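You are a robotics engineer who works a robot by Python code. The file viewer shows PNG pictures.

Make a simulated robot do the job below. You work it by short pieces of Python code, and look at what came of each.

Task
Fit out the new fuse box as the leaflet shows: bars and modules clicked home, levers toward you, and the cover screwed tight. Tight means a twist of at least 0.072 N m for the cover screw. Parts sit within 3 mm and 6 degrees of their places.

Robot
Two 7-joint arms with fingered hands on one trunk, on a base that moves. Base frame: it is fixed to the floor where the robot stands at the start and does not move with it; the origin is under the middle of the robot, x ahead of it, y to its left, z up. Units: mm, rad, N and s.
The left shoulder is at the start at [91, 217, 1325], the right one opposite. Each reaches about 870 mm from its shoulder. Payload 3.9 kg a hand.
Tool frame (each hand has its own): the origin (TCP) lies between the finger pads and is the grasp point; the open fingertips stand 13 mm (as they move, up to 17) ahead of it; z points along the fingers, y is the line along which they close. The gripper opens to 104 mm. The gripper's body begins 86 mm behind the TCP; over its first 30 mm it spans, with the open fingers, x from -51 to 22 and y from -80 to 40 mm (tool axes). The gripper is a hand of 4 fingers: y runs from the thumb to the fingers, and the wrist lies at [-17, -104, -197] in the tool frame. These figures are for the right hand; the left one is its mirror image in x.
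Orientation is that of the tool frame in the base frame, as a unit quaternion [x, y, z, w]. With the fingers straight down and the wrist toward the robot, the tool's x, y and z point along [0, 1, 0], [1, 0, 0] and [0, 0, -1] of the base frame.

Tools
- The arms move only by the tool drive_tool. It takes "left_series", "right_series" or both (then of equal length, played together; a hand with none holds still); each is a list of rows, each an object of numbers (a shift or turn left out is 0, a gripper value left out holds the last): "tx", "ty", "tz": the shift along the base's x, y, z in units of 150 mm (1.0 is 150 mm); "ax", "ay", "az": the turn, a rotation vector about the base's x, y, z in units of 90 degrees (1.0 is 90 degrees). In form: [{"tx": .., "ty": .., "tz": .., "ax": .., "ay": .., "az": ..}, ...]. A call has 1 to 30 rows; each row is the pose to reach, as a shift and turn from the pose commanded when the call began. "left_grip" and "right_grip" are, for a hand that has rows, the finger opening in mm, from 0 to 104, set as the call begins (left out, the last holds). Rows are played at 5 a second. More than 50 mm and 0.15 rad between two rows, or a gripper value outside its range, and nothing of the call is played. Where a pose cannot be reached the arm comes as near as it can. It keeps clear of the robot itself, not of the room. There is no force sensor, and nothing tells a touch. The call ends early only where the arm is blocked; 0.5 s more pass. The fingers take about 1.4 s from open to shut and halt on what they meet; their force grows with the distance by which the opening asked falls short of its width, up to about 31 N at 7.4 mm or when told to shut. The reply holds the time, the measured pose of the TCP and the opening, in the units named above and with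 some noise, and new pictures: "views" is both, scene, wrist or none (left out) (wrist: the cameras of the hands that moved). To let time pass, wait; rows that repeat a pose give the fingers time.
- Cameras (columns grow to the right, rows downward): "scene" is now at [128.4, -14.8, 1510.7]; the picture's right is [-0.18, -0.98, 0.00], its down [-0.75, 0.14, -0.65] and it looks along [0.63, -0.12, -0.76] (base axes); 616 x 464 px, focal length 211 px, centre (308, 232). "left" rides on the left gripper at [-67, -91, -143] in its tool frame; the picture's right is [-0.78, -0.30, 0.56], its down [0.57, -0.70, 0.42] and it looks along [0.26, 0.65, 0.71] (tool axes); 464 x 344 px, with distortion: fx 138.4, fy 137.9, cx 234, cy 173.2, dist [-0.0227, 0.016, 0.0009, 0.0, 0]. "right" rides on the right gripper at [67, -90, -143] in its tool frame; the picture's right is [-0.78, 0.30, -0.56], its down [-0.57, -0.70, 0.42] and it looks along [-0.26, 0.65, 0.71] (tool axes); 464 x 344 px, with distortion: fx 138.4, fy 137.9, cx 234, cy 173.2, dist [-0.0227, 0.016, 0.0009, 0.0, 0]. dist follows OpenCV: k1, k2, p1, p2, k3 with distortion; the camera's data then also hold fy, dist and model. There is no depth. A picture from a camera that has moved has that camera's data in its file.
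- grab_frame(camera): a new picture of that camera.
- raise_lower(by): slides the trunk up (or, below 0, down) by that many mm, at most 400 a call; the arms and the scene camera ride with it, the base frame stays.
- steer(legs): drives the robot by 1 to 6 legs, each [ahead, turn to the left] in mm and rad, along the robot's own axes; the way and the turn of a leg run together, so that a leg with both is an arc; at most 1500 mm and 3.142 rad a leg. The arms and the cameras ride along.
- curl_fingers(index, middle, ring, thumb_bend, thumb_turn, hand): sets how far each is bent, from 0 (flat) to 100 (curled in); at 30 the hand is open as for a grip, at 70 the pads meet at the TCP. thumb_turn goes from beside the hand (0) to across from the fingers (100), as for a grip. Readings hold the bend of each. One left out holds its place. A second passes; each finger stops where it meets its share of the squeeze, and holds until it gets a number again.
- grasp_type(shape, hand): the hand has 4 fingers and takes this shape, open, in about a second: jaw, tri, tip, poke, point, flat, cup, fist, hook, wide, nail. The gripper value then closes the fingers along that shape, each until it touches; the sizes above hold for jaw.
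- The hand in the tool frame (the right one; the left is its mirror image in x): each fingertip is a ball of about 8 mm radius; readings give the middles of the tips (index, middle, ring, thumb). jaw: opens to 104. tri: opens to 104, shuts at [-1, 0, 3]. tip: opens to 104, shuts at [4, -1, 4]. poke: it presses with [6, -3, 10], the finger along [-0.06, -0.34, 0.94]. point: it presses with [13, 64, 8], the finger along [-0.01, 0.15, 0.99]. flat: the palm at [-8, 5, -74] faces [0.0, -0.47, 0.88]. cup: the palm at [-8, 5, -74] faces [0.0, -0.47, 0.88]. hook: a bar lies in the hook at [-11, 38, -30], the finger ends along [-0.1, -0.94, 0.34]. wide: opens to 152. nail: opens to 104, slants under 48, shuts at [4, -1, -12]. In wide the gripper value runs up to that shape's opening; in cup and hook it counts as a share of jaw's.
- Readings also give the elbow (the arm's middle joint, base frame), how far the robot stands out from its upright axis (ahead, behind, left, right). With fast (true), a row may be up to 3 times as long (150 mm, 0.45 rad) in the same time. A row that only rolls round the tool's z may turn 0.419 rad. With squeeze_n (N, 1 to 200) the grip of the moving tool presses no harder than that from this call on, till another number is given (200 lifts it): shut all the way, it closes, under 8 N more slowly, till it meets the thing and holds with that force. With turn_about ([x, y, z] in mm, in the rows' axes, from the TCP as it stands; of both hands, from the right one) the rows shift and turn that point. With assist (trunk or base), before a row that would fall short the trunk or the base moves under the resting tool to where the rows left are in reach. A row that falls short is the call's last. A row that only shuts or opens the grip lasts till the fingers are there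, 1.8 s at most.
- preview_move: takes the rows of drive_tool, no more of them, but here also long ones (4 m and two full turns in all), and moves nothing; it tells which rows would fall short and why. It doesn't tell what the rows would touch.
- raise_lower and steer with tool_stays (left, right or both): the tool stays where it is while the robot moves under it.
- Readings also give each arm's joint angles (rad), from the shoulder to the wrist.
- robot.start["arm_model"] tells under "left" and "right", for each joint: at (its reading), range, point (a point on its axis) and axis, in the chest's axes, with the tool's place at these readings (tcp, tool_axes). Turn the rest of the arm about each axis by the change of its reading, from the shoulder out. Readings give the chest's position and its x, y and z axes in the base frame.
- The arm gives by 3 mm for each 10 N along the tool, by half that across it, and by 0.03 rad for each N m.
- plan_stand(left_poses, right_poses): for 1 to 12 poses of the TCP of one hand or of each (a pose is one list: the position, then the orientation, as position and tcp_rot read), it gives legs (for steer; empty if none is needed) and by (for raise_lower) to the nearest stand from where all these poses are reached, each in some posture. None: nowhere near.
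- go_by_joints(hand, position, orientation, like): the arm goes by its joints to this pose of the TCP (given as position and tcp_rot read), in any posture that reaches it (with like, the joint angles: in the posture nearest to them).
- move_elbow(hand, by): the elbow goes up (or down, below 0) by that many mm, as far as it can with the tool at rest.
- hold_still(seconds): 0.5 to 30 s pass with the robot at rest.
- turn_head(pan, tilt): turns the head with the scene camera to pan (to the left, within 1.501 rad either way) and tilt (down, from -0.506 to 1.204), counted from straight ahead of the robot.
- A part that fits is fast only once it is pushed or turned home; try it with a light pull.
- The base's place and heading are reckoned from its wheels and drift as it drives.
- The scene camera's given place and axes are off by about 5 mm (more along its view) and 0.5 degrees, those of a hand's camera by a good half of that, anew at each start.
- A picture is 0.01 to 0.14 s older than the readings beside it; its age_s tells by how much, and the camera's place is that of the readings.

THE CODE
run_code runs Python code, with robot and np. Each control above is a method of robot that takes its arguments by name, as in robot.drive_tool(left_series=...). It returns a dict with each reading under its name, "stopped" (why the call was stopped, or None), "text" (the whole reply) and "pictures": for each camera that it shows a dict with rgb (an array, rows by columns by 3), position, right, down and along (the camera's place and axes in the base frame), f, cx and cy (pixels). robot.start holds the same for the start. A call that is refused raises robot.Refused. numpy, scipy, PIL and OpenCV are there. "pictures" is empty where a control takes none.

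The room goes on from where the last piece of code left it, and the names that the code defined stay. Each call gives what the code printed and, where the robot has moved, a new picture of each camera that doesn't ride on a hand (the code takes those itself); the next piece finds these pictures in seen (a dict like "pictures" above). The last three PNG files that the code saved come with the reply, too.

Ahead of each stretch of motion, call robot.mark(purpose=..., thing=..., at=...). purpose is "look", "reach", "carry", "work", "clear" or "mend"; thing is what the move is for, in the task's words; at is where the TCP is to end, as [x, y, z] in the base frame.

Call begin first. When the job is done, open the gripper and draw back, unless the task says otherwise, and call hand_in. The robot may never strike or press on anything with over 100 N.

Request:
begin()

```text
The code runs in /workdir/runs/start0.
time_s: 0.0
left_position: [627.2, 2.6, 1195.9]
left_tcp_rot: [0.707, 0.707, 0.0, 0.0]
left_grip_width: 103.8
left_shape: jaw
left_bend: [30.0, 30.0, 30.0, 30.0, 98.0]
left_fingertips: [[-11.6, 58.8, 3.5], [11.0, 60.2, 4.1], [34.5, 59.7, -0.5], [0.0, -59.2, 1.3]]
left_joint angles: [1.578, 0.794, -1.176, 1.457, -1.984, 1.365, -2.121]
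left_elbow: [359.5, 321.6, 1371.5]
right_position: [360.6, -433.4, 1107.0]
right_tcp_rot: [0.707, 0.707, -0.001, 0.001]
right_grip_width: 103.5
right_shape: jaw
right_bend: [30.0, 30.0, 30.0, 30.0, 98.0]
right_fingertips: [[11.9, 59.9, 3.3], [-10.8, 59.8, 4.3], [-35.7, 58.5, -0.1], [0.6, -60.6, 1.3]]
right_joint angles: [-0.002, 0.232, 0.7, 2.51, 0.625, -2.011, -0.204]
right_elbow: [90.3, -308.4, 1026.1]
trunk travel left (down, up): [-758.0, 182.0]
robot x, y, heading: [3.1, -1.4, 0.0]
stands out: [704.0, 235.0, 389.0, 491.0]
chest position: [0.3, 0.3, 1306.6]
chest axes: [[1.0, 0.0, -0.0002], [0.0, 1.0, 0.0001], [0.0002, -0.0001, 1.0]]
head pan, tilt: [-0.185, 0.869]
at 0 s; pictures: scene
```

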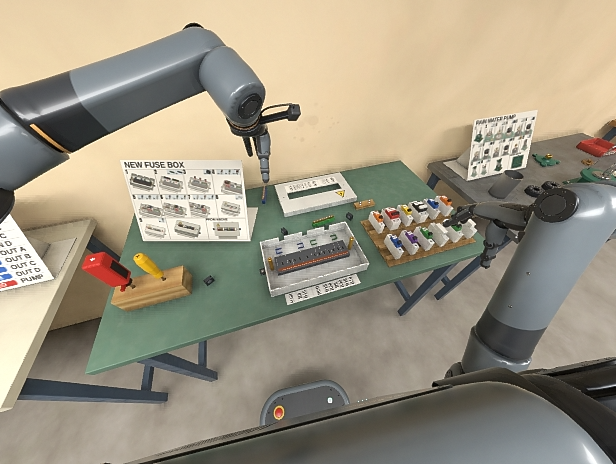

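```python
from PIL import Image
import cv2, json
print(robot.start.keys())
def save(p,name,scale=2,crop=None):
    im=Image.fromarray(p['rgb'] if isinstance(p,dict) else p)
    if crop: im=im.crop(crop)
    im=im.resize((int(im.width*scale),int(im.height*scale)),Image.LANCZOS); im.save(name)
r=robot.grab_frame(camera='scene'); print(r['text']); S0=r['pictures']['scene']; print({k:v for k,v in S0.items() if k!='rgb'})
save(S0,'s.png',4,(100,140,500,320))
L=robot.grab_frame(camera='left')['pictures']['left']; save(L,'l.png',3)
R=robot.grab_frame(camera='right')['pictures']['right']; save(R,'r.png',3)
print({k:v for k,v in L.items() if k!='rgb'})
print(robot.start['arm_model'])
```

```text
dict_keys(['stopped', 'text', 'time_s', 'left_position', 'left_tcp_rot', 'left_grip_width', 'left_shape', 'left_bend', 'left_fingertips', 'left_joint angles', 'left_elbow', 'right_position', 'right_tcp_rot', 'right_grip_width', 'right_shape', 'right_bend', 'right_fingertips', 'right_joint angles', 'right_elbow', 'trunk travel left (down, up)', 'robot x, y, heading', 'stands out', 'chest position', 'chest axes', 'head pan, tilt', 'pictures', 'arm_model'])
taken
{'position': array([ 128.4,  -14.8, 1510.7]), 'right': array([-0.184 , -0.9829,  0.    ]), 'down': array([-0.7508,  0.1406, -0.6455]), 'along': array([ 0.6344, -0.1187, -0.7638]), 'f': 210.8, 'cx': 308.0, 'cy': 232.0, 'age_s': 0.027}
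{'position': array([ 535.5,  -64.8, 1339. ]), 'right': array([-0.2974, -0.7755, -0.5569]), 'down': array([-0.7003,  0.5737, -0.4248]), 'along': array([ 0.649 ,  0.2637, -0.7137]), 'f': 138.4, 'cx': 234.0, 'cy': 173.2, 'fy': 137.9, 'dist': array([-0.0227,  0.016 ,  0.0009,  0.    ,  0.    ]), 'model': 'radial', 'age_s': 0.048}
{'left': {'at': [1.57708, 0.7936, -1.17653, 1.4577, -1.98374, 1.36432, -2.1211], 'range': [[-1.15192, 2.96706], [-0.40143, 2.56563], [-2.56563, 2.56563], [0.03491, 2.51327], [-2.86234, 2.86234], [-2.00713, 2.00713], [-3.00197, 3.00197]], 'point': [[69.8, 153.6, 0.1], [90.3, 217.0, 19.8], [166.7, 256.2, 32.4], [357.9, 320.9, 65.7], [440.5, 246.3, 85.5], [521.8, 20.7, 87.5], [554.9, 20.6, 43.6]], 'axis': [[0.0001, -0.9554, -0.2954], [-0.0065, -0.2954, 0.9553], [-0.8806, -0.451, -0.1455], [0.1881, -0.0508, -0.9808], [-0.5317, 0.8344, -0.1452], [0.681, 0.523, 0.5126], [-0.602, 0.0011, 0.7985]], 'slides': [False, False, False, False, False, False, False], 'tcp': [626.3, 3.6, -109.0], 'tool_axes': [[0.0006, 1.0, -0.001], [1.0, -0.0006, 0.0002], [0.0002, -0.001, -1.0]]}, 'right': {'at': [-0.00105, 0.23283, 0.69988, 2.50996, 0.62448, -2.0101, -0.20455], 'range': [[-1.15192, 2.96706], [-0.40143, 2.56563], [-2.56563, 2.56563], [0.03491, 2.51327], [-2.86234, 2.86234], [-2.00713, 2.00713], [-3.00197, 3.00197]], 'point': [[69.8, -153.4, 0.1], [69.8, -222.9, 0.1], [69.7, -243.0, -84.3], [92.3, -308.4, -276.9], [160.0, -347.6, -195.2], [254.8, -450.5, -0.5], [287.9, -450.4, -44.4]], 'axis': [[-0.0001, -0.9553, 0.2956], [-1.0, 0.0003, 0.0008], [-0.0008, -0.2308, -0.973], [-0.6443, -0.744, 0.177], [0.4522, -0.184, 0.8727], [-0.162, -0.9792, -0.1224], [0.6015, 0.0004, -0.7989]], 'slides': [False, False, False, False, False, False, False], 'tcp': [359.2, -433.6, -197.1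], 'tool_axes': [[-0.0002, 1.0, 0.0003], [1.0, 0.0002, -0.0004], [-0.0004, 0.0003, -1.0]]}}
at 0 s; pictures: s.png, l.png, r.png
```

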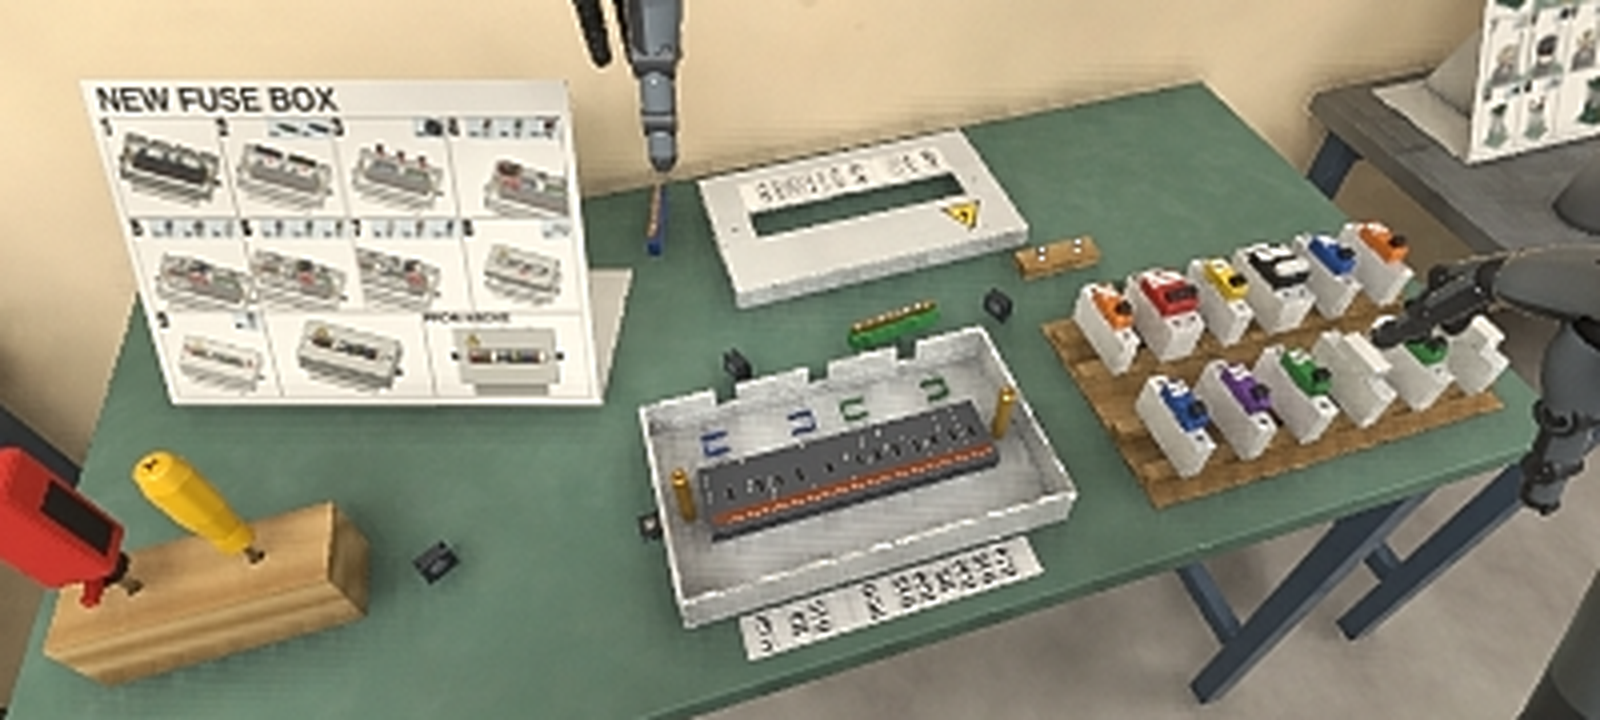

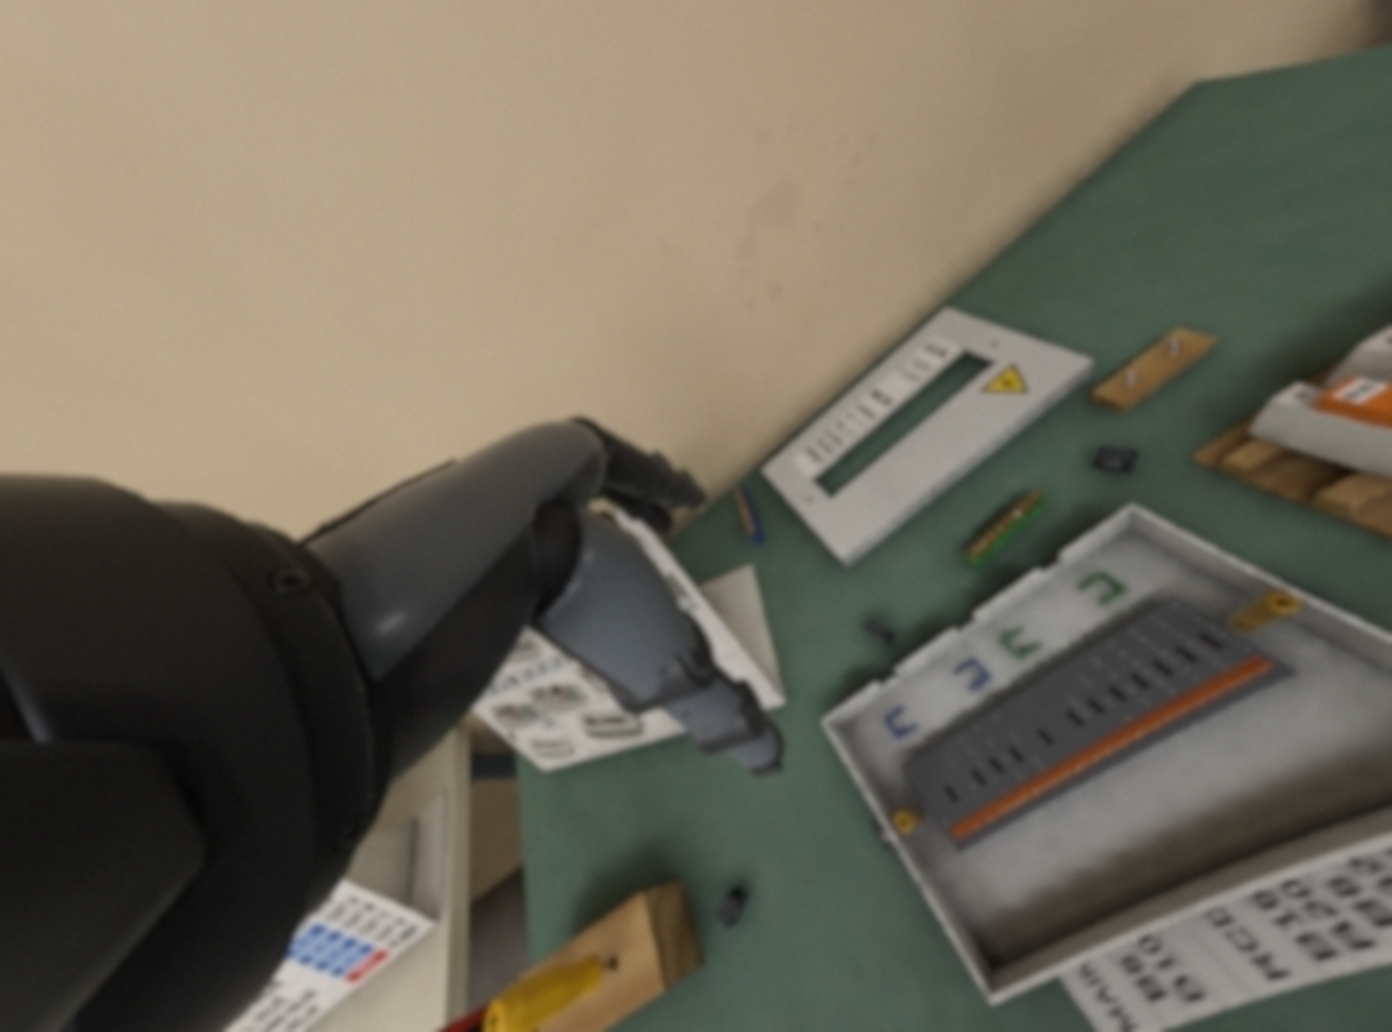

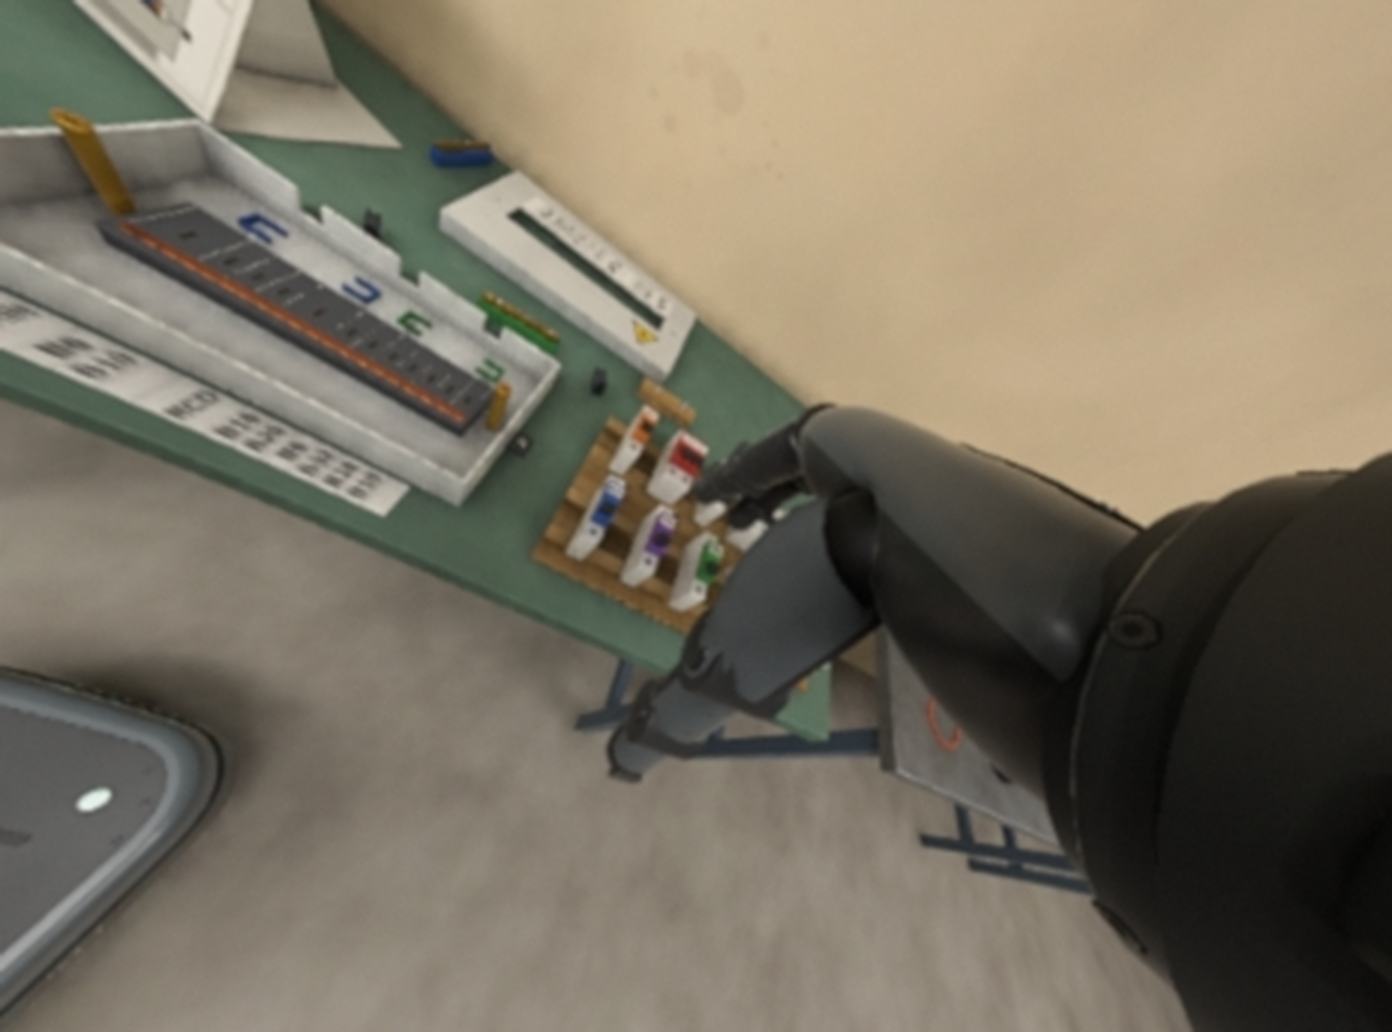

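```python
def grab(cam,n=1):
    ps=[robot.grab_frame(camera=cam)['pictures'][cam] for i in range(n)]
    p=dict(ps[-1]); 
    if n>1:
        p['rgb']=np.clip(np.mean([q['rgb'].astype(float) for q in ps],axis=0)+.5,0,255).astype(np.uint8)
        for k in ['position','right','down','along']: p[k]=np.mean([q[k] for q in ps],axis=0)
    return p
def K(p):
    return np.array([[p['f'],0,p['cx']],[0,p.get('fy',p['f']),p['cy']],[0,0,1.]])
def ray(p,uv):
    if 'dist' in p:
        x,y=cv2.undistortPoints(np.array([[uv]],float),K(p),np.array(p['dist'],float))[0,0]
    else:
        x=(uv[0]-p['cx'])/p['f']; y=(uv[1]-p['cy'])/p['f']
    d=x*np.array(p['right'])+y*np.array(p['down'])+np.array(p['along'])
    return np.array(p['position'],float),d/np.linalg.norm(d)
def onz(p,uv,z):
    o,d=ray(p,uv); return o+d*(z-o[2])/d[2]
def proj(p,X):
    X=np.atleast_2d(np.array(X,float))-p['position']
    c=np.stack([X@p['right'],X@p['down'],X@p['along']],1)
    uv,_=cv2.projectPoints(c,np.zeros(3),np.zeros(3),K(p),np.array(p.get('dist',np.zeros(5)),float))
    return uv[:,0]
def tri(*obs):
    A=np.zeros((3,3));b=np.zeros(3);rs=[]
    for p,uv in obs:
        o,d=ray(p,uv);M=np.eye(3)-np.outer(d,d);A+=M;b+=M@o;rs.append((o,d))
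    X=np.linalg.solve(A,b)
    return X,[round(float(np.linalg.norm(np.cross(X-o,d))),1) for o,d in rs]
np.set_printoptions(precision=1,suppress=True)
S0=grab('scene',8);L0=grab('left',6);R0=grab('right',6)
save(S0,'s.png',9,(112,152,262,248))
# rough triangulation: box corners top
def s4(u,v): return (100+u/4,140+v/4)
def h3(u,v): return (u/3,v/3)
print('box BL',tri((S0,s4(641,408)),(L0,h3(825,720)),(R0,h3(198,122))))
print('box BR',tri((S0,s4(979,328)),(L0,h3(1133,507)),(R0,h3(560,365))))
print('box FL',tri((S0,s4(683,600)),(L0,h3(992,982))))
print('box FR',tri((S0,s4(1077,492)),(R0,h3(462,482))))
print('cover BR',tri((S0,s4(960,129)),(L0,h3(950,308)),(R0,h3(695,316))))
print('table far right',tri((S0,s4(1203,82)),(L0,h3(1197,85))))
print('leaflet bot right',tri((S0,s4(602,403)),(L0,h3(783,702)),(R0,h3(208,120))))
print('leaflet bot left',tri((S0,s4(173,403)),(L0,h3(547,770))))
print('leaflet foot',tri((S0,s4(632,270)),(L0,h3(751,567)),(R0,h3(400,146))))
print('post L',tri((S0,s4(680,474)),(L0,h3(905,820)),(R0,h3(66,117))))
print('post R',tri((S0,s4(1008,393)),(L0,h3(1283,603)),(R0,h3(503,388))))
```

```text
box BL (array([623.5,  68.7, 892.6]), [3.4, 5.7, 5.2])
box BR (array([ 660.9, -262. ,  892.9]), [4.2, 0.8, 3.9])
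box FL (array([438.2,  45.3, 875.5]), [3.2, 3.2])
box FR (array([ 455.5, -283.5,  908. ]), [2.8, 2.8])
cover BR (array([1002.4, -344. ,  877.7]), [11.0, 3.3, 7.9])
table far right (array([1083.8, -719.9,  854.7]), [11.5, 11.5])
leaflet bot right (array([666.6, 112.6, 857.9]), [1.2, 4.3, 4.4])
leaflet bot left (array([759.2, 537.5, 837.1]), [5.2, 5.2])
leaflet foot (array([847.8,  76.7, 856. ]), [5.5, 2.7, 4.5])
post L (array([528.7,  37.6, 917.4]), [2.1, 6.0, 6.4])
post R (array([ 560.5, -252.5,  916.8]), [4.7, 2.7, 5.2])
at 0 s; pictures: s.png
```

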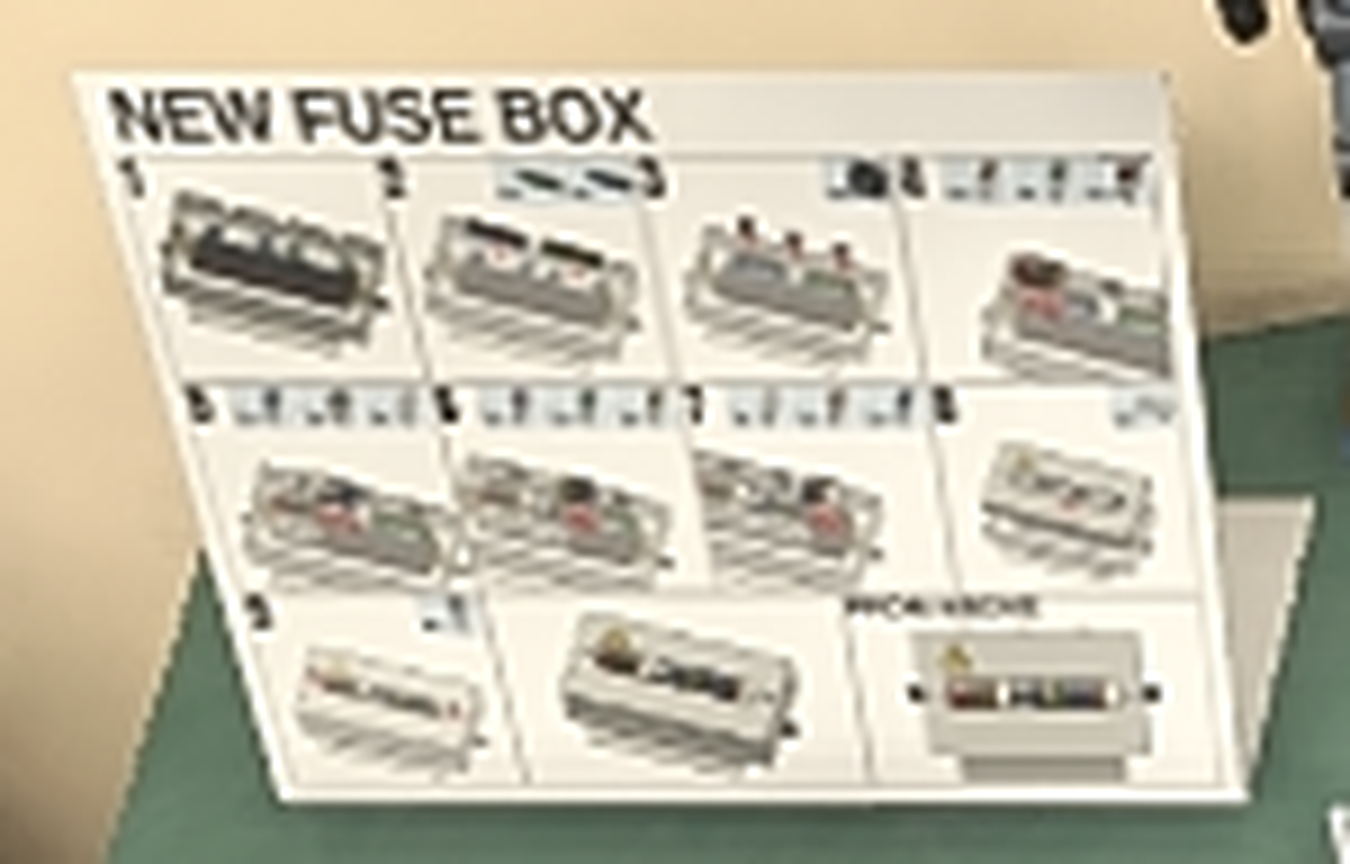

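```python
def ortho(p,z,xr,yr,res=1.0,grid=50,name=None,yaw=0,org=(0,0)):
    xs=np.arange(xr[1],xr[0],-res); ys=np.arange(yr[1],yr[0],-res)
    X,Y=np.meshgrid(xs,ys,indexing='ij')
    c,s=np.cos(yaw),np.sin(yaw)
    P=np.stack([org[0]+c*X-s*Y,org[1]+s*X+c*Y,np.full(X.shape,z)],-1).reshape(-1,3)
    uv=projv(p,P).reshape(X.shape+(2,)).astype(np.float32)
    im=cv2.remap(p['rgb'],uv[...,0]-PO,uv[...,1]-PO,cv2.INTER_CUBIC)
    im=np.ascontiguousarray(im)
    if grid:
        ov=im.copy()
        for x in np.arange(np.ceil(xr[0]/grid)*grid,xr[1],grid):
            r=int(round((xr[1]-x)/res)); cv2.line(ov,(0,r),(im.shape[1],r),(255,255,0),1); cv2.putText(im,str(int(x)),(2,r-2),0,.4,(255,0,255),1);cv2.putText(ov,str(int(x)),(2,r-2),0,.4,(255,0,255),1)
        for y in np.arange(np.ceil(yr[0]/grid)*grid,yr[1],grid):
            r=int(round((yr[1]-y)/res)); cv2.line(ov,(r,0),(r,im.shape[0]),(255,255,0),1); cv2.putText(im,str(int(y)),(r+2,12),0,.4,(255,0,255),1);cv2.putText(ov,str(int(y)),(r+2,12),0,.4,(255,0,255),1)
        im=cv2.addWeighted(im,.72,ov,.28,0)
    if name: Image.fromarray(im).save(name)
    return im
PO=0.5
def projv(p,P):
    X=np.atleast_2d(np.array(P,float))-p['position']
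    z=X@p['along']; z=np.where(z<1,1e-3,z)
    x=X@p['right']/z;y=X@p['down']/z
    if 'dist' in p:
        k1,k2,p1,p2,k3=p['dist']; r2=x*x+y*y; g=1+k1*r2+k2*r2*r2+k3*r2**3
        x,y=x*g+2*p1*x*y+p2*(r2+2*x*x), y*g+p1*(r2+2*y*y)+2*p2*x*y
    return np.clip(np.stack([p['f']*x+p['cx'],p.get('fy',p['f'])*y+p['cy']],1),-1e4,1e4)
ortho(S0,850,(250,1150),(-850,650),1.0,50,'o.png');
save(S0,'s.png',2.5)
```

```text
at 0 s; pictures: o.png, s.png
```

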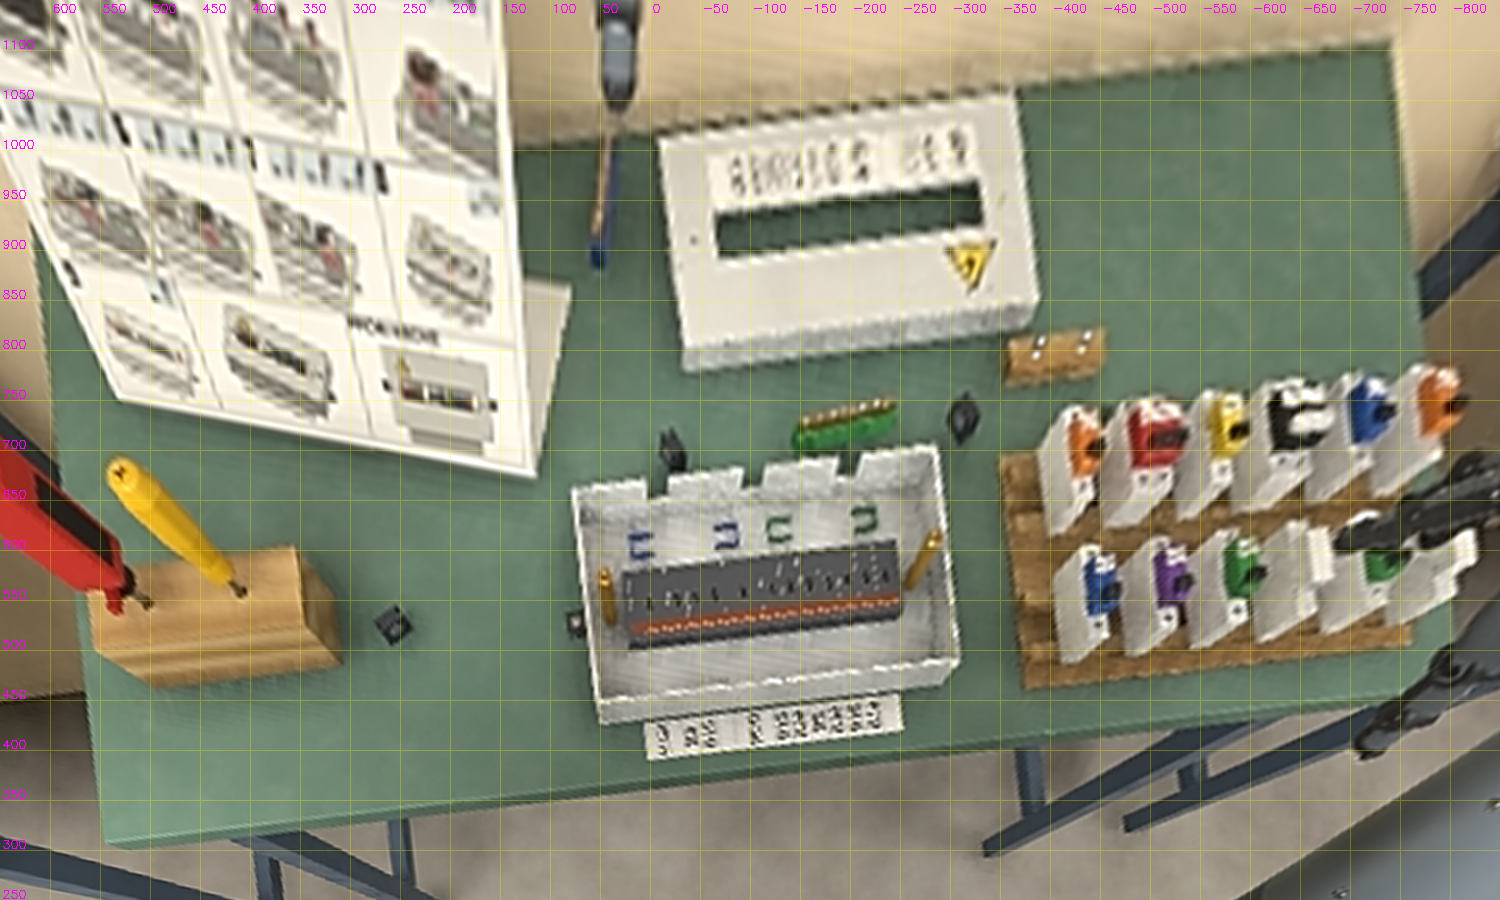

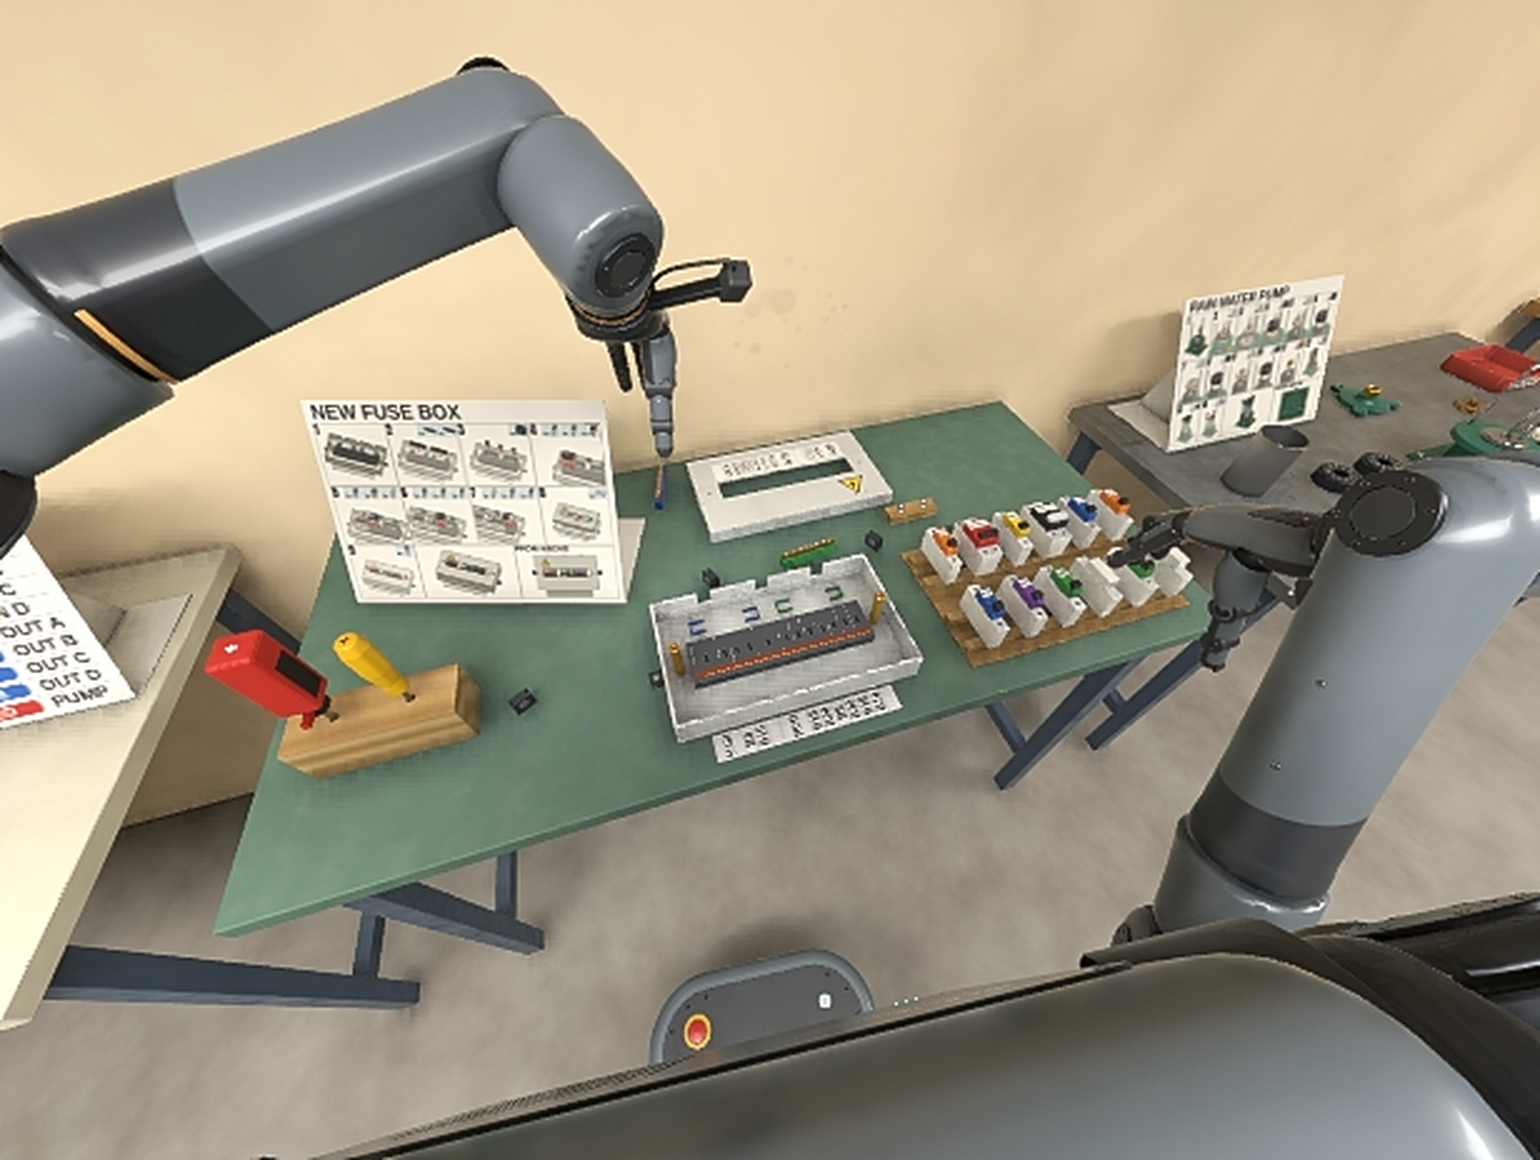

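```python
from scipy.spatial.transform import Rotation as Rot, Slerp
from scipy.optimize import least_squares
AM=robot.start['arm_model']
def fk(h,q,full=False):
    m=AM[h]; Rm=np.eye(3); t=np.zeros(3); pts=[]
    for i in range(7):
        p=np.array(m['point'][i]); a=np.array(m['axis'][i]); a=a/np.linalg.norm(a)
        pts.append(Rm@p+t)
        th=q[i]-m['at'][i]
        Kx=np.array([[0,-a[2],a[1]],[a[2],0,-a[0]],[-a[1],a[0],0]])
        Ri=np.eye(3)+np.sin(th)*Kx+(1-np.cos(th))*Kx@Kx
        t=t+Rm@(p-Ri@p); Rm=Rm@Ri
    P=Rm@np.array(m['tcp'])+t; A=Rm@np.array(m['tool_axes']).T
    return (P,A,np.array(pts)) if full else (P,A)
def Rz(a): return Rot.from_euler('z',a,degrees=True).as_matrix()
R0m=np.array([[0,1,0],[1,0,0],[0,0,-1.]]).T
def down(yaw): return Rz(yaw)@R0m
def ik(h,P,A,stand,q0,w=0.0):
    bx,by,hd,cz=stand
    Rb=Rz(np.degrees(hd)); Pc=Rb.T@(np.array(P,float)-[bx,by,cz]); Ac=Rb.T@A
    rg=np.array(AM[h]['range']); q0=np.clip(q0,rg[:,0]+.011,rg[:,1]-.011)
    def f(q):
        p,a=fk(h,q)
        return np.r_[(p-Pc),200*Rot.from_matrix(a@Ac.T).as_rotvec(),w*(q-q0)]
    s=least_squares(f,q0,bounds=(rg[:,0]+.01,rg[:,1]-.01),max_nfev=60)
    return s.x,float(np.linalg.norm(s.fun[:6]))
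qR=np.array(robot.start['right_joint angles']);qL=np.array(robot.start['left_joint angles'])
print(fk('right',qR,True)); print(fk('left',qL,True))
def quat(A): return Rot.from_matrix(A).as_quat().tolist()
def pose(P,A): return [float(x) for x in P]+quat(A)
Y=6.3
rp=[pose((925,55,870),down(85)),pose((715,-190,870),down(12)),pose((610,-30,880),down(Y)),pose((545,10,920),down(Y)),pose((570,-220,920),down(Y)),pose((690,-690,930),down(Y)),pose((520,-400,930),down(Y)),pose((790,-420,880),down(Y)),pose((880,-180,880),down(Y))]
lp=[pose((525,255,865),down(0)),pose((510,480,1050),down(0)),pose((530,40,1100),down(-20)),pose((560,-250,1100),down(-40))]
r=robot.plan_stand(left_poses=lp,right_poses=rp); print(r['text'])
```

```text
(array([ 358.8, -433.4, -197.6]), array([[ 0.,  1., -0.],
       [ 1., -0.,  0.],
       [ 0., -0., -1.]]), array([[  69.8, -153.4,    0.1],
       [  69.8, -222.9,    0.1],
       [  69.6, -242.9,  -84.3],
       [  92. , -308.2, -277. ],
       [ 159.8, -347.5, -195.4],
       [ 254.7, -450.6,   -0.9],
       [ 287.7, -450.4,  -44.8]]))
(array([ 626.7,    3.9, -108.2]), array([[-0.,  1.,  0.],
       [ 1.,  0., -0.],
       [-0.,  0., -1.]]), array([[ 69.8, 153.6,   0.1],
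       [ 90.3, 217. ,  19.8],
       [166.7, 256.2,  32.5],
       [357.8, 320.9,  66. ],
       [440.5, 246.4,  85.9],
       [521.9,  20.9,  88.2],
       [555.1,  20.8,  44.3]]))
legs: None
by: None
at 0 s; pictures: scene
```

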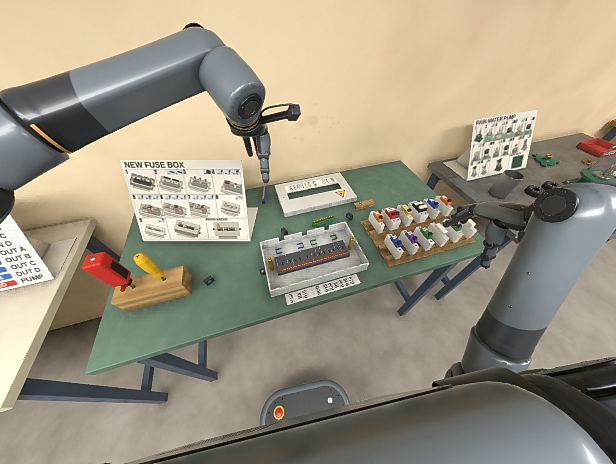

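```python
import time
BLp=onz(S0,(112+280/9,152+800/9),852);BRp=onz(S0,(112+1247/9,152+802/9),852)
print(BLp,BRp,np.linalg.norm(BLp-BRp))
e=(BLp-BRp)/np.linalg.norm(BLp-BRp)
def on_plane(p,uv,P0,n):
    o,d=ray(p,uv); return o+d*((P0-o)@n)/(d@n)
TLp=on_plane(S0,(112+73/9,152+72/9),BLp,e);TRp=on_plane(S0,(112+1168/9,152+75/9),BRp,e)
print(TLp,TRp)
def jac_ik(h,Pc,Ac,q0,iters=40,pref=None):
    m=AM[h]; rg=np.array(m['range']); q=np.array(q0,float)
    PT=np.array(m['point']);AX=np.array(m['axis']);AX/=np.linalg.norm(AX,axis=1)[:,None];at=np.array(m['at'])
    for it in range(iters):
        Rm=np.eye(3);t=np.zeros(3);ps=[];axs=[]
        for i in range(7):
            a=AX[i];p=PT[i];ps.append(Rm@p+t);axs.append(Rm@a);th=q[i]-at[i]
            Kx=np.array([[0,-a[2],a[1]],[a[2],0,-a[0]],[-a[1],a[0],0]])
            Ri=np.eye(3)+np.sin(th)*Kx+(1-np.cos(th))*Kx@Kx
            t=t+Rm@(p-Ri@p);Rm=Rm@Ri
        P=Rm@np.array(m['tcp'])+t;A=Rm@np.array(m['tool_axes']).T
        er=np.r_[Pc-P,200*cv2.Rodrigues(Ac@A.T)[0].ravel()]
        if np.linalg.norm(er)<.3: break
        ps=np.array(ps);axs=np.array(axs)
        J=np.r_[np.cross(axs,P-ps).T,200*axs.T]
        W=np.ones(7)
        for k in range(2):
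            dq=W*((J*W).T@np.linalg.solve((J*W)@(J*W).T+100*np.eye(6),er))
            bad=((q<=rg[:,0]+1e-3)&(dq<0))|((q>=rg[:,1]-1e-3)&(dq>0))
            if not bad.any(): break
            W[bad]=0
        dq*=min(1,.5/np.abs(dq).max())
        q=np.clip(q+dq,rg[:,0],rg[:,1])
    return q,np.linalg.norm(er),ps
def solve(h,P,A,stand,n=12,seed=0):
    bx,by,hd,cz=stand;Rb=Rz(hd);Pc=Rb.T@(np.array(P,float)-[bx,by,cz]);Ac=Rb.T@A
    rg=np.array(AM[h]['range']);rs=np.random.RandomState(seed);out=[]
    for i in range(n):
        q0=np.array([rs.uniform(0,1.5),rs.uniform(0,1.3),rs.uniform(-1.2,1.2),1.6,rs.uniform(-1.5,1.5),rs.uniform(-1.5,1.5),0])
        q,e,ps=jac_ik(h,Pc,Ac,q0)
        if e<1: out.append((float(np.min(np.minimum(q-rg[:,0],rg[:,1]-q))),q,Rb@np.array(ps[3])+[bx,by,cz]))
    return sorted(out,key=lambda x:-x[0])
np.set_printoptions(precision=2,suppress=True)
for st in [(80,-30,6,1307),(80,-30,6,1230),(170,-30,6,1200),(170,-30,6,1350)]:
    print(st)
    for nm,P,A in [('green',(715,-190,870),down(12)),('barL',(605,-30,875),down(6)),('m0',(530,10,920),down(6)),('m11',(555,-220,920),down(6)),('far',(670,-690,930),down(6)),('near',(520,-400,930),down(6)),('screw',(790,-420,880),down(6)),('cov',(850,-180,880),down(6)),('blue',(925,55,870),Rot.from_euler('y',-30,degrees=True).as_matrix()@down(85))]:
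        o=solve('right',P,A,st)
        print('  ',nm,len(o),*(o[0] if o else ''))
```

```text
[750.2 531.5 852. ] [670.9 114.3 852. ] 424.6233572531569
[ 898.8  503.3 1113.9] [ 811.1   87.7 1118.4]
(80, -30, 6, 1307)
   green 11 0.9117785837092303 [ 0.3   0.6  -0.55  1.6   0.34 -0.97  0.55] [ 299.68 -375.33 1078.8 ]
   barL 10 0.7307969484557499 [ 0.2   0.33 -0.8   1.78 -0.14 -1.26  0.94] [ 262.78 -305.62 1036.7 ]
   m0 11 0.5521920569252192 [ 0.04  0.16 -0.86  1.96 -0.36 -1.45  0.87] [ 207.15 -265.25 1019.07]
   m11 9 0.30464353652215914 [-0.28  0.14 -0.22  2.21 -0.03 -1.28  0.19] [ 119.95 -284.14 1023.66]
   far 10 0.5839699804510046 [ 0.47  1.13 -0.19  0.62  1.58 -0.94 -0.82] [ 323.93 -477.56 1213.13]
   near 12 0.3303588902202723 [-0.82  1.59 -0.02  2.17  0.31 -0.41  1.21] [ 148.79 -534.54 1321.85]
   screw 12 1.0852191430007097 [ 0.49  0.87 -0.51  1.12  0.94 -0.74  0.12] [ 344.78 -425.05 1151.72]
   cov 10 0.8165841168668029 [ 0.77  0.42 -0.64  0.89  0.48 -0.81  0.51] [ 412.49 -288.99 1135.7 ]
   blue 0
(80, -30, 6, 1230)
   green 11 0.7604208323745143 [ 0.28  0.46 -0.32  1.75  0.31 -1.24  0.37] [ 297.24 -344.79  985.59]
   barL 10 0.5437330393086279 [ 0.19  0.19 -0.66  1.92 -0.17 -1.46  0.74] [ 255.18 -268.62  951.63]
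   m0 10 0.3280628207565133 [ 0.16  0.14 -0.84  2.11 -0.29 -1.68  0.83] [ 241.17 -255.03  947.22]
   m11 11 0.1762061769520562 [-0.15 -0.09 -0.12  2.34 -0.12 -1.55 -0.01] [ 154.9  -218.17  941.15]
   far 11 0.8553506578269999 [ 0.33  1.24 -0.06  0.89  1.53 -1.04 -0.62] [ 290.42 -500.96 1154.75]
   near 12 0.16013279262646637 [ 0.18 -0.24  0.72  2.33  0.12 -1.8  -0.66] [ 238.87 -184.62  952.7 ]
   screw 12 1.187718284452774 [ 0.53  1.07 -0.58  1.32  1.03 -0.82  0.26] [ 338.54 -460.19 1119.09]
   cov 10 0.9318615381862236 [ 0.79  0.53 -0.62  1.13  0.54 -1.01  0.54] [ 415.7  -319.15 1074.19]
   blue 0
(170, -30, 6, 1200)
   green 11 0.38922192412393786 [ 0.05  0.42 -0.28  2.12  0.22 -1.4   0.37] [ 317.19 -349.35  934.35]
   barL 10 0.34829957855333804 [-0.14 -0.04 -0.73  2.16 -0.49 -1.53  0.53] [ 241.39 -216.2   911.52]
   m0 8 0.23152996526621372 [-0.13 -0.01 -1.02  2.28 -0.63 -1.75  0.68] [ 237.53 -218.62  911.55]
   m11 0
   far 12 0.8939377167118918 [-0.26  1.25  0.44  1.33  1.53 -1.09 -0.5 ] [ 272.88 -524.01 1121.29]
   near 2 0.03771586818493361 [ 1.2  -0.36  1.73  2.47 -0.5  -1.96 -1.61] [ 495.47  -94.7  1078.4 ]
   screw 11 0.7732300005747477 [ 0.12  0.76  0.07  1.74  0.72 -1.21  0.11] [ 345.85 -436.31  997.56]
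   cov 10 0.7847177150445919 [ 0.53  0.68 -0.55  1.66  0.46 -1.22  0.69] [ 448.95 -379.24 1016.08]
   blue 12 0.890609338030377 [ 1.37  0.49 -1.6   1.05  1.66 -0.35 -0.75] [ 568.84 -248.71 1168.25]
(170, -30, 6, 1350)
   green 10 0.7373152428879037 [-0.04  0.38 -0.39  1.78  0.1  -0.97  0.38] [ 286.38 -338.95 1076.24]
   barL 10 0.6567749438894217 [-0.1   0.27 -0.84  1.86 -0.4  -1.18  0.94] [ 258.09 -301.57 1065.09]
   m0 10 0.512183054695293 [-0.29  0.15 -0.97  2.   -0.63 -1.3   0.9 ] [ 195.58 -267.23 1067.57]
   m11 9 0.2001812323745673 [-0.61  0.35 -0.37  2.31 -0.12 -1.02  0.4 ] [ 117.85 -337.91 1112.55]
   far 12 1.016057948511133 [-0.02  0.98  0.31  1.05  1.35 -0.98 -0.75] [ 310.7  -485.7  1195.24]
   near 12 0.2020067034456342 [-0.95  0.92  0.07  2.3   0.43 -0.59  0.46] [  95.15 -469.73 1254.84]
   screw 12 1.0837780095683252 [ 0.11  0.77 -0.22  1.43  0.71 -0.78  0.13] [ 343.43 -432.53 1143.13]
   cov 10 0.8825451059508604 [ 0.44  0.48 -0.6   1.3   0.27 -0.88  0.65] [ 426.38 -335.06 1123.91]
   blue 0
at 0 s; pictures: none, as the robot has not moved
```

```python
def Ry(a): return Rot.from_euler('y',a,degrees=True).as_matrix()
def Rx(a): return Rot.from_euler('x',a,degrees=True).as_matrix()
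print('blue near',tri((S0,s4(654,250)),(L0,h3(757,540)),(R0,h3(435,160))))
print('blue far',tri((L0,h3(740,490)),(R0,h3(490,148))))
print('yellow top',tri((S0,s4(152,465)),(L0,h3(500,1020))))
for st in [(120,5,6.3),(140,5,6.3),(160,5,6.3),(130,5,10)]:
    print(st)
    for tl in [15,25,35]:
        o=solve('right',(930,46,868),Ry(-tl)@down(85),st+(1180,),8); print('   blue',tl,len(o),*(o[0] if o else ''))
    for cz in [1307,1380]:
      for nm,P,A in [('m11',(555,-220,920),down(6)),('m11up',(555,-220,1010),down(6)),('far',(670,-690,930),down(6)),('near',(520,-400,930),down(6)),('nearup',(520,-400,1020),down(6))]:
        o=solve('right',P,A,st+(cz,),8)
        print('  ',cz,nm,len(o),*(o[0] if o else ''))
```

```text
blue near (array([879.33,  51.5 , 854.67]), [4.8, 3.0, 5.6])
blue far (array([958.77,  31.86, 874.87]), [1.4, 1.4])
yellow top (array([ 522.4 ,  374.45, 1029.56]), [5.9, 5.9])
(120, 5, 6.3)
   blue 15 0
   blue 25 0
   blue 35 8 0.7637765723102997 [ 1.21  0.41 -1.12  0.8   1.56 -0.55 -1.17] [ 510.69 -204.79 1108.23]
   1307 m11 7 0.19589004898831064 [-0.42 -0.07 -0.08  2.32 -0.02 -1.28 -0.09] [ 120.33 -193.48 1031.23]
   1307 m11up 8 0.03961441123837739 [-0.21 -0.3   0.01  2.47 -0.16 -1.61 -0.28] [ 179.55 -127.19 1030.2 ]
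   1307 far 8 0.45923777304428537 [ 0.46  1.17 -0.19  0.49  1.71 -0.99 -0.98] [ 360.6  -448.65 1223.73]
   1307 near 8 0.24749537099054209 [-0.27 -0.05  0.59  2.27  0.48 -1.48 -0.53] [ 158.66 -217.07 1021.43]
   1307 nearup 8 0.09576073298305099 [-0.16  0.06  0.66  2.42  0.53 -1.74 -0.4 ] [ 191.6  -246.71 1019.64]
   1380 m11 6 0.3802512252298169 [-0.47  0.17 -0.18  2.13  0.02 -1.01  0.13] [ 105.29 -258.38 1113.37]
   1380 m11up 7 0.1528397417883325 [-0.37 -0.25 -0.03  2.35 -0.08 -1.35 -0.25] [ 137.12 -142.93 1106.95]
   1380 far 0
   1380 near 8 0.41543484693012056 [-0.68  0.69  0.13  2.1   0.65 -0.76  0.07] [  76.67 -399.3  1203.08]
   1380 nearup 8 0.21362734205897294 [-0.25 -0.03  0.6   2.3   0.48 -1.53 -0.51] [ 163.19 -221.08 1093.79]
(140, 5, 6.3)
   blue 15 0
   blue 25 8 0.6672644874562306 [ 1.21  0.35 -0.94  0.7   1.52 -0.78 -1.18] [ 530.2  -187.58 1107.97]
   blue 35 8 0.9576113114581952 [ 1.3   0.56 -1.44  1.02  1.65 -0.39 -0.95] [ 536.21 -235.9  1137.78]
   1307 m11 7 0.14039728838879384 [-0.51  0.06 -0.14  2.37  0.01 -1.23  0.02] [ 114.17 -226.89 1040.87]
   1307 m11up 1 0.0 [-0.48  2.48 -0.31  2.51 -0.18 -0.51  2.49] [ 343.31 -390.97 1502.61]
   1307 far 8 0.6964103155823895 [ 0.23  1.12  0.14  0.73  1.49 -1.03 -0.88] [ 339.85 -457.75 1198.04]
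   1307 near 8 0.2043838005576637 [-0.9   0.89  0.28  2.31  0.74 -0.74  0.24] [  74.9  -435.19 1201.62]
   1307 nearup 8 0.07358655220464971 [ 0.11 -0.18  0.88  2.44  0.3  -1.92 -0.71] [ 280.79 -171.84 1022.27]
   1380 m11 6 0.3356540865205613 [-0.54  0.22 -0.21  2.18  0.01 -0.98  0.19] [ 106.18 -272.9  1124.47]
   1380 m11up 7 0.09369959047234877 [-0.5   0.2  -0.17  2.42  0.04 -1.26  0.15] [ 116.9  -267.86 1118.61]
   1380 far 0
   1380 near 8 0.37786069947893264 [-0.75  0.69  0.14  2.14  0.65 -0.73  0.06] [  79.33 -396.49 1213.3 ]
   1380 nearup 8 0.16901351898224748 [-0.93  0.92  0.33  2.34  0.77 -0.75  0.26] [  74.09 -440.64 1287.65]
(160, 5, 6.3)
   blue 15 7 0.3471333784177052 [ 1.32  0.21 -0.8   0.38  1.55 -0.98 -1.29] [ 550.15 -140.09 1132.11]
   blue 25 8 0.9167437909816787 [ 1.24  0.52 -1.22  0.96  1.65 -0.65 -1.  ] [ 553.78 -229.63 1124.04]
   blue 35 8 1.028557684065122 [ 1.23  0.63 -1.39  1.18  1.39 -0.39 -0.74] [ 549.62 -261.52 1127.09]
   1307 m11 7 0.09422283876267779 [-0.59  0.02 -0.16  2.42 -0.01 -1.21 -0.02] [ 113.13 -216.39 1050.05]
   1307 m11up 0
   1307 far 8 0.8289684568896378 [ 0.1   1.1   0.27  0.86  1.44 -1.05 -0.83] [ 332.27 -461.73 1186.16]
   1307 near 8 0.1637052818310596 [-0.94  0.79  0.31  2.35  0.75 -0.77  0.15] [  73.35 -415.61 1193.73]
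   1307 nearup 8 0.028152152105827444 [ 0.1  -0.22  0.92  2.49  0.32 -1.95 -0.75] [ 296.53 -163.48 1022.84]
   1380 m11 6 0.2959637647171349 [-0.6   0.38 -0.28  2.22 -0.01 -0.92  0.35] [ 112.75 -313.36 1144.95]
   1380 m11up 7 0.05402387942971787 [-0.57 -0.02 -0.15  2.46 -0.02 -1.27 -0.05] [ 119.04 -204.45 1120.09]
   1380 far 0
   1380 near 8 0.34073829448886306 [-0.8   0.61  0.17  2.17  0.66 -0.74 -0.01] [  80.95 -379.83 1212.06]
   1380 nearup 8 0.12847337936251346 [-0.98  0.84  0.35  2.38  0.78 -0.77  0.19] [  73.15 -424.8  1284.52]
(130, 5, 10)
   blue 15 0
   blue 25 8 0.7450434463648904 [ 1.16  0.45 -0.92  0.78  1.51 -0.78 -1.15] [ 532.37 -195.12 1103.55]
   blue 35 8 1.0283955796318305 [ 1.26  0.65 -1.42  1.06  1.62 -0.38 -0.92] [ 537.85 -238.71 1137.51]
   1307 m11 7 0.13073774999022714 [-0.53  0.04 -0.07  2.38  0.03 -1.23  0.01] [ 113.77 -224.59 1042.85]
   1307 m11up 0
   1307 far 8 0.6215894223653027 [ 0.21  1.11  0.31  0.66  1.4  -1.08 -0.93] [ 353.98 -445.56 1196.31]
   1307 near 8 0.20780671744846702 [-0.93  0.79  0.34  2.31  0.76 -0.77  0.18] [  72.96 -421.62 1193.22]
   1307 nearup 8 0.06509794677891989 [ 0.17 -0.18  1.    2.43  0.29 -1.94 -0.76] [ 295.98 -162.65 1024.57]
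   1380 m11 6 0.3284393233584568 [-0.57  0.38 -0.21  2.18  0.03 -0.93  0.37] [ 113.16 -317.97 1141.13]
   1380 m11up 7 0.08432895080542346 [-0.53  0.19 -0.1   2.43  0.07 -1.25  0.16] [ 115.9  -268.79 1122.21]
   1380 far 0
   1380 near 8 0.3770683163585318 [-0.73  0.47  0.27  2.14  0.68 -0.85 -0.13] [  79.47 -352.01 1181.09]
   1380 nearup 8 0.1739778536808516 [-0.97  0.84  0.38  2.34  0.79 -0.76  0.22] [  73.02 -430.54 1283.95]
at 0 s; pictures: none, as the robot has not moved
```

```python
import pickle
CMD={h:[np.array(robot.start[h+'_position'],float),R0m.copy()] for h in ['left','right']}
LAST=dict(robot.start)
LOG=[]
def upd(r):
    for k,v in r.items():
        if k not in('pictures','text'): LAST[k]=v
    return r
def meas(h,r=None):
    r=r or LAST
    return np.array(r[h+'_position'],float),Rot.from_quat(r[h+'_tcp_rot']).as_matrix()
def rv(A): return Rot.from_matrix(A).as_rotvec()
def path(start,wps,v=45,w=0.135,blend=40,vend=None,ease=True):
    # wps: list of (P,A[,v]) ; returns poses, one per row
    Ps=[np.array(start[0],float)]+[np.array(x[0],float) for x in wps]
    As=[start[1]]
    for x in wps: As.append(As[-1] if x[1] is None else x[1])
    vs=[x[2] if len(x)>2 else v for x in wps]
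    dp=[];dq=[]
    for i in range(len(wps)):
        d=np.linalg.norm(Ps[i+1]-Ps[i]);r=rv(As[i+1]@As[i].T);a=np.linalg.norm(r)
        n=max(2,int(np.ceil(20*max(d/vs[i],a/w))))
        for k in range(n):
            s=k/n;dp.append(Ps[i]+s*(Ps[i+1]-Ps[i]));dq.append(Rot.from_matrix(Rot.from_rotvec(r*s).as_matrix()@As[i]).as_quat())
    dp.append(Ps[-1]);dq.append(Rot.from_matrix(As[-1]).as_quat())
    dp=np.array(dp);dq=np.array(dq)
    for i in range(1,len(dq)):
        if dq[i]@dq[i-1]<0:dq[i]*=-1
    m=blend
    def sm(a):
        a=np.r_[np.repeat(a[:1],m,0),a,np.repeat(a[-1:],m,0)];k=np.ones(m+1)/(m+1)
        return np.stack([np.convolve(a[:,j],k,'valid') for j in range(a.shape[1])],1)
    if m>0: dp=sm(dp);dq=sm(dq)
    n=int(np.ceil((len(dp)-1)/20));idx=np.round(np.linspace(0,len(dp)-1,n+1)[1:]).astype(int)
    return [(dp[i],Rot.from_quat(dq[i]).as_matrix()) for i in idx]
def rows(h,poses):
    P0,A0=CMD[h];out=[]
    for P,A in poses:
        t=(P-P0)/150;a=rv(A@A0.T)/(np.pi/2)
        out.append(dict(tx=float(t[0]),ty=float(t[1]),tz=float(t[2]),ax=float(a[0]),ay=float(a[1]),az=float(a[2])))
    return out
def show(r,hs):
    for h in hs:
        P,A=meas(h,r);print(h,'t',r['time_s'],'pos',P,'err',P-CMD[h][0],'roterr',np.degrees(rv(A@CMD[h][1].T)),'grip',r[h+'_grip_width'],'q',r[h+'_joint angles'],'elb',r[h+'_elbow'])
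    if r['stopped']: print('STOPPED',r['stopped'])
def play(ps,grips={},quiet=False,**kw):
    n=max(len(p) for p in ps.values())
    ps={h:list(p)+[p[-1]]*(n-len(p)) for h,p in ps.items()}
    for s in range(0,n,30):
        a={h+'_series':rows(h,p[s:s+30]) for h,p in ps.items()}
        if s==0:
            for h,g in grips.items():
                if g is not None:a[h+'_grip']=g
        r=upd(robot.drive_tool(**a,**kw))
        for h,p in ps.items(): CMD[h]=[p[min(s+29,n-1)][0].copy(),p[min(s+29,n-1)][1].copy()]
        if r['stopped']: print(r['text']);break
    if not quiet: show(r,ps.keys())
    return r
def go(h,wps,grip=None,v=45,w=0.135,blend=30,hold=0,**kw):
    p=path(CMD[h],wps,v,w,blend);p+=[p[-1]]*hold
    return play({h:p},{h:grip},**kw)
def prev(h,wps,**kw):
    p=path(CMD[h],wps,**kw)
    if len(p)>30: p=[p[i] for i in np.round(np.linspace(0,len(p)-1,30)).astype(int)]
    r=robot.preview_move(**{h+'_series':rows(h,p)});print(len(p),r['text']);return r
def mark(pu,th,at): robot.mark(purpose=pu,thing=th,at=[float(x) for x in at])
wp=[((500,290,1200),down(0)),((290,490,1200),down(5))]
r=prev('left',wp)
print(r.keys())
```

```text
16 left hand would fall short: row 13, 14, 15, 16 (row 13: joint 7 at its end (1 is at the shoulder); short by 18.0 mm and 0.0 rad; another posture of the arm reaches the last pose; with assist the robot looks for a place from which the rows are in reach)
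left fingertips at the last pose, as now bent (base frame): [[349.0, 484.0, 1197.0], [348.0, 507.0, 1196.0], [346.0, 531.0, 1200.0], [229.0, 486.0, 1199.0]]
dict_keys(['stopped', 'text', 'left hand would fall short', 'left fingertips at the last pose, as now bent (base frame)', 'pictures'])
at 0 s; pictures: scene
```

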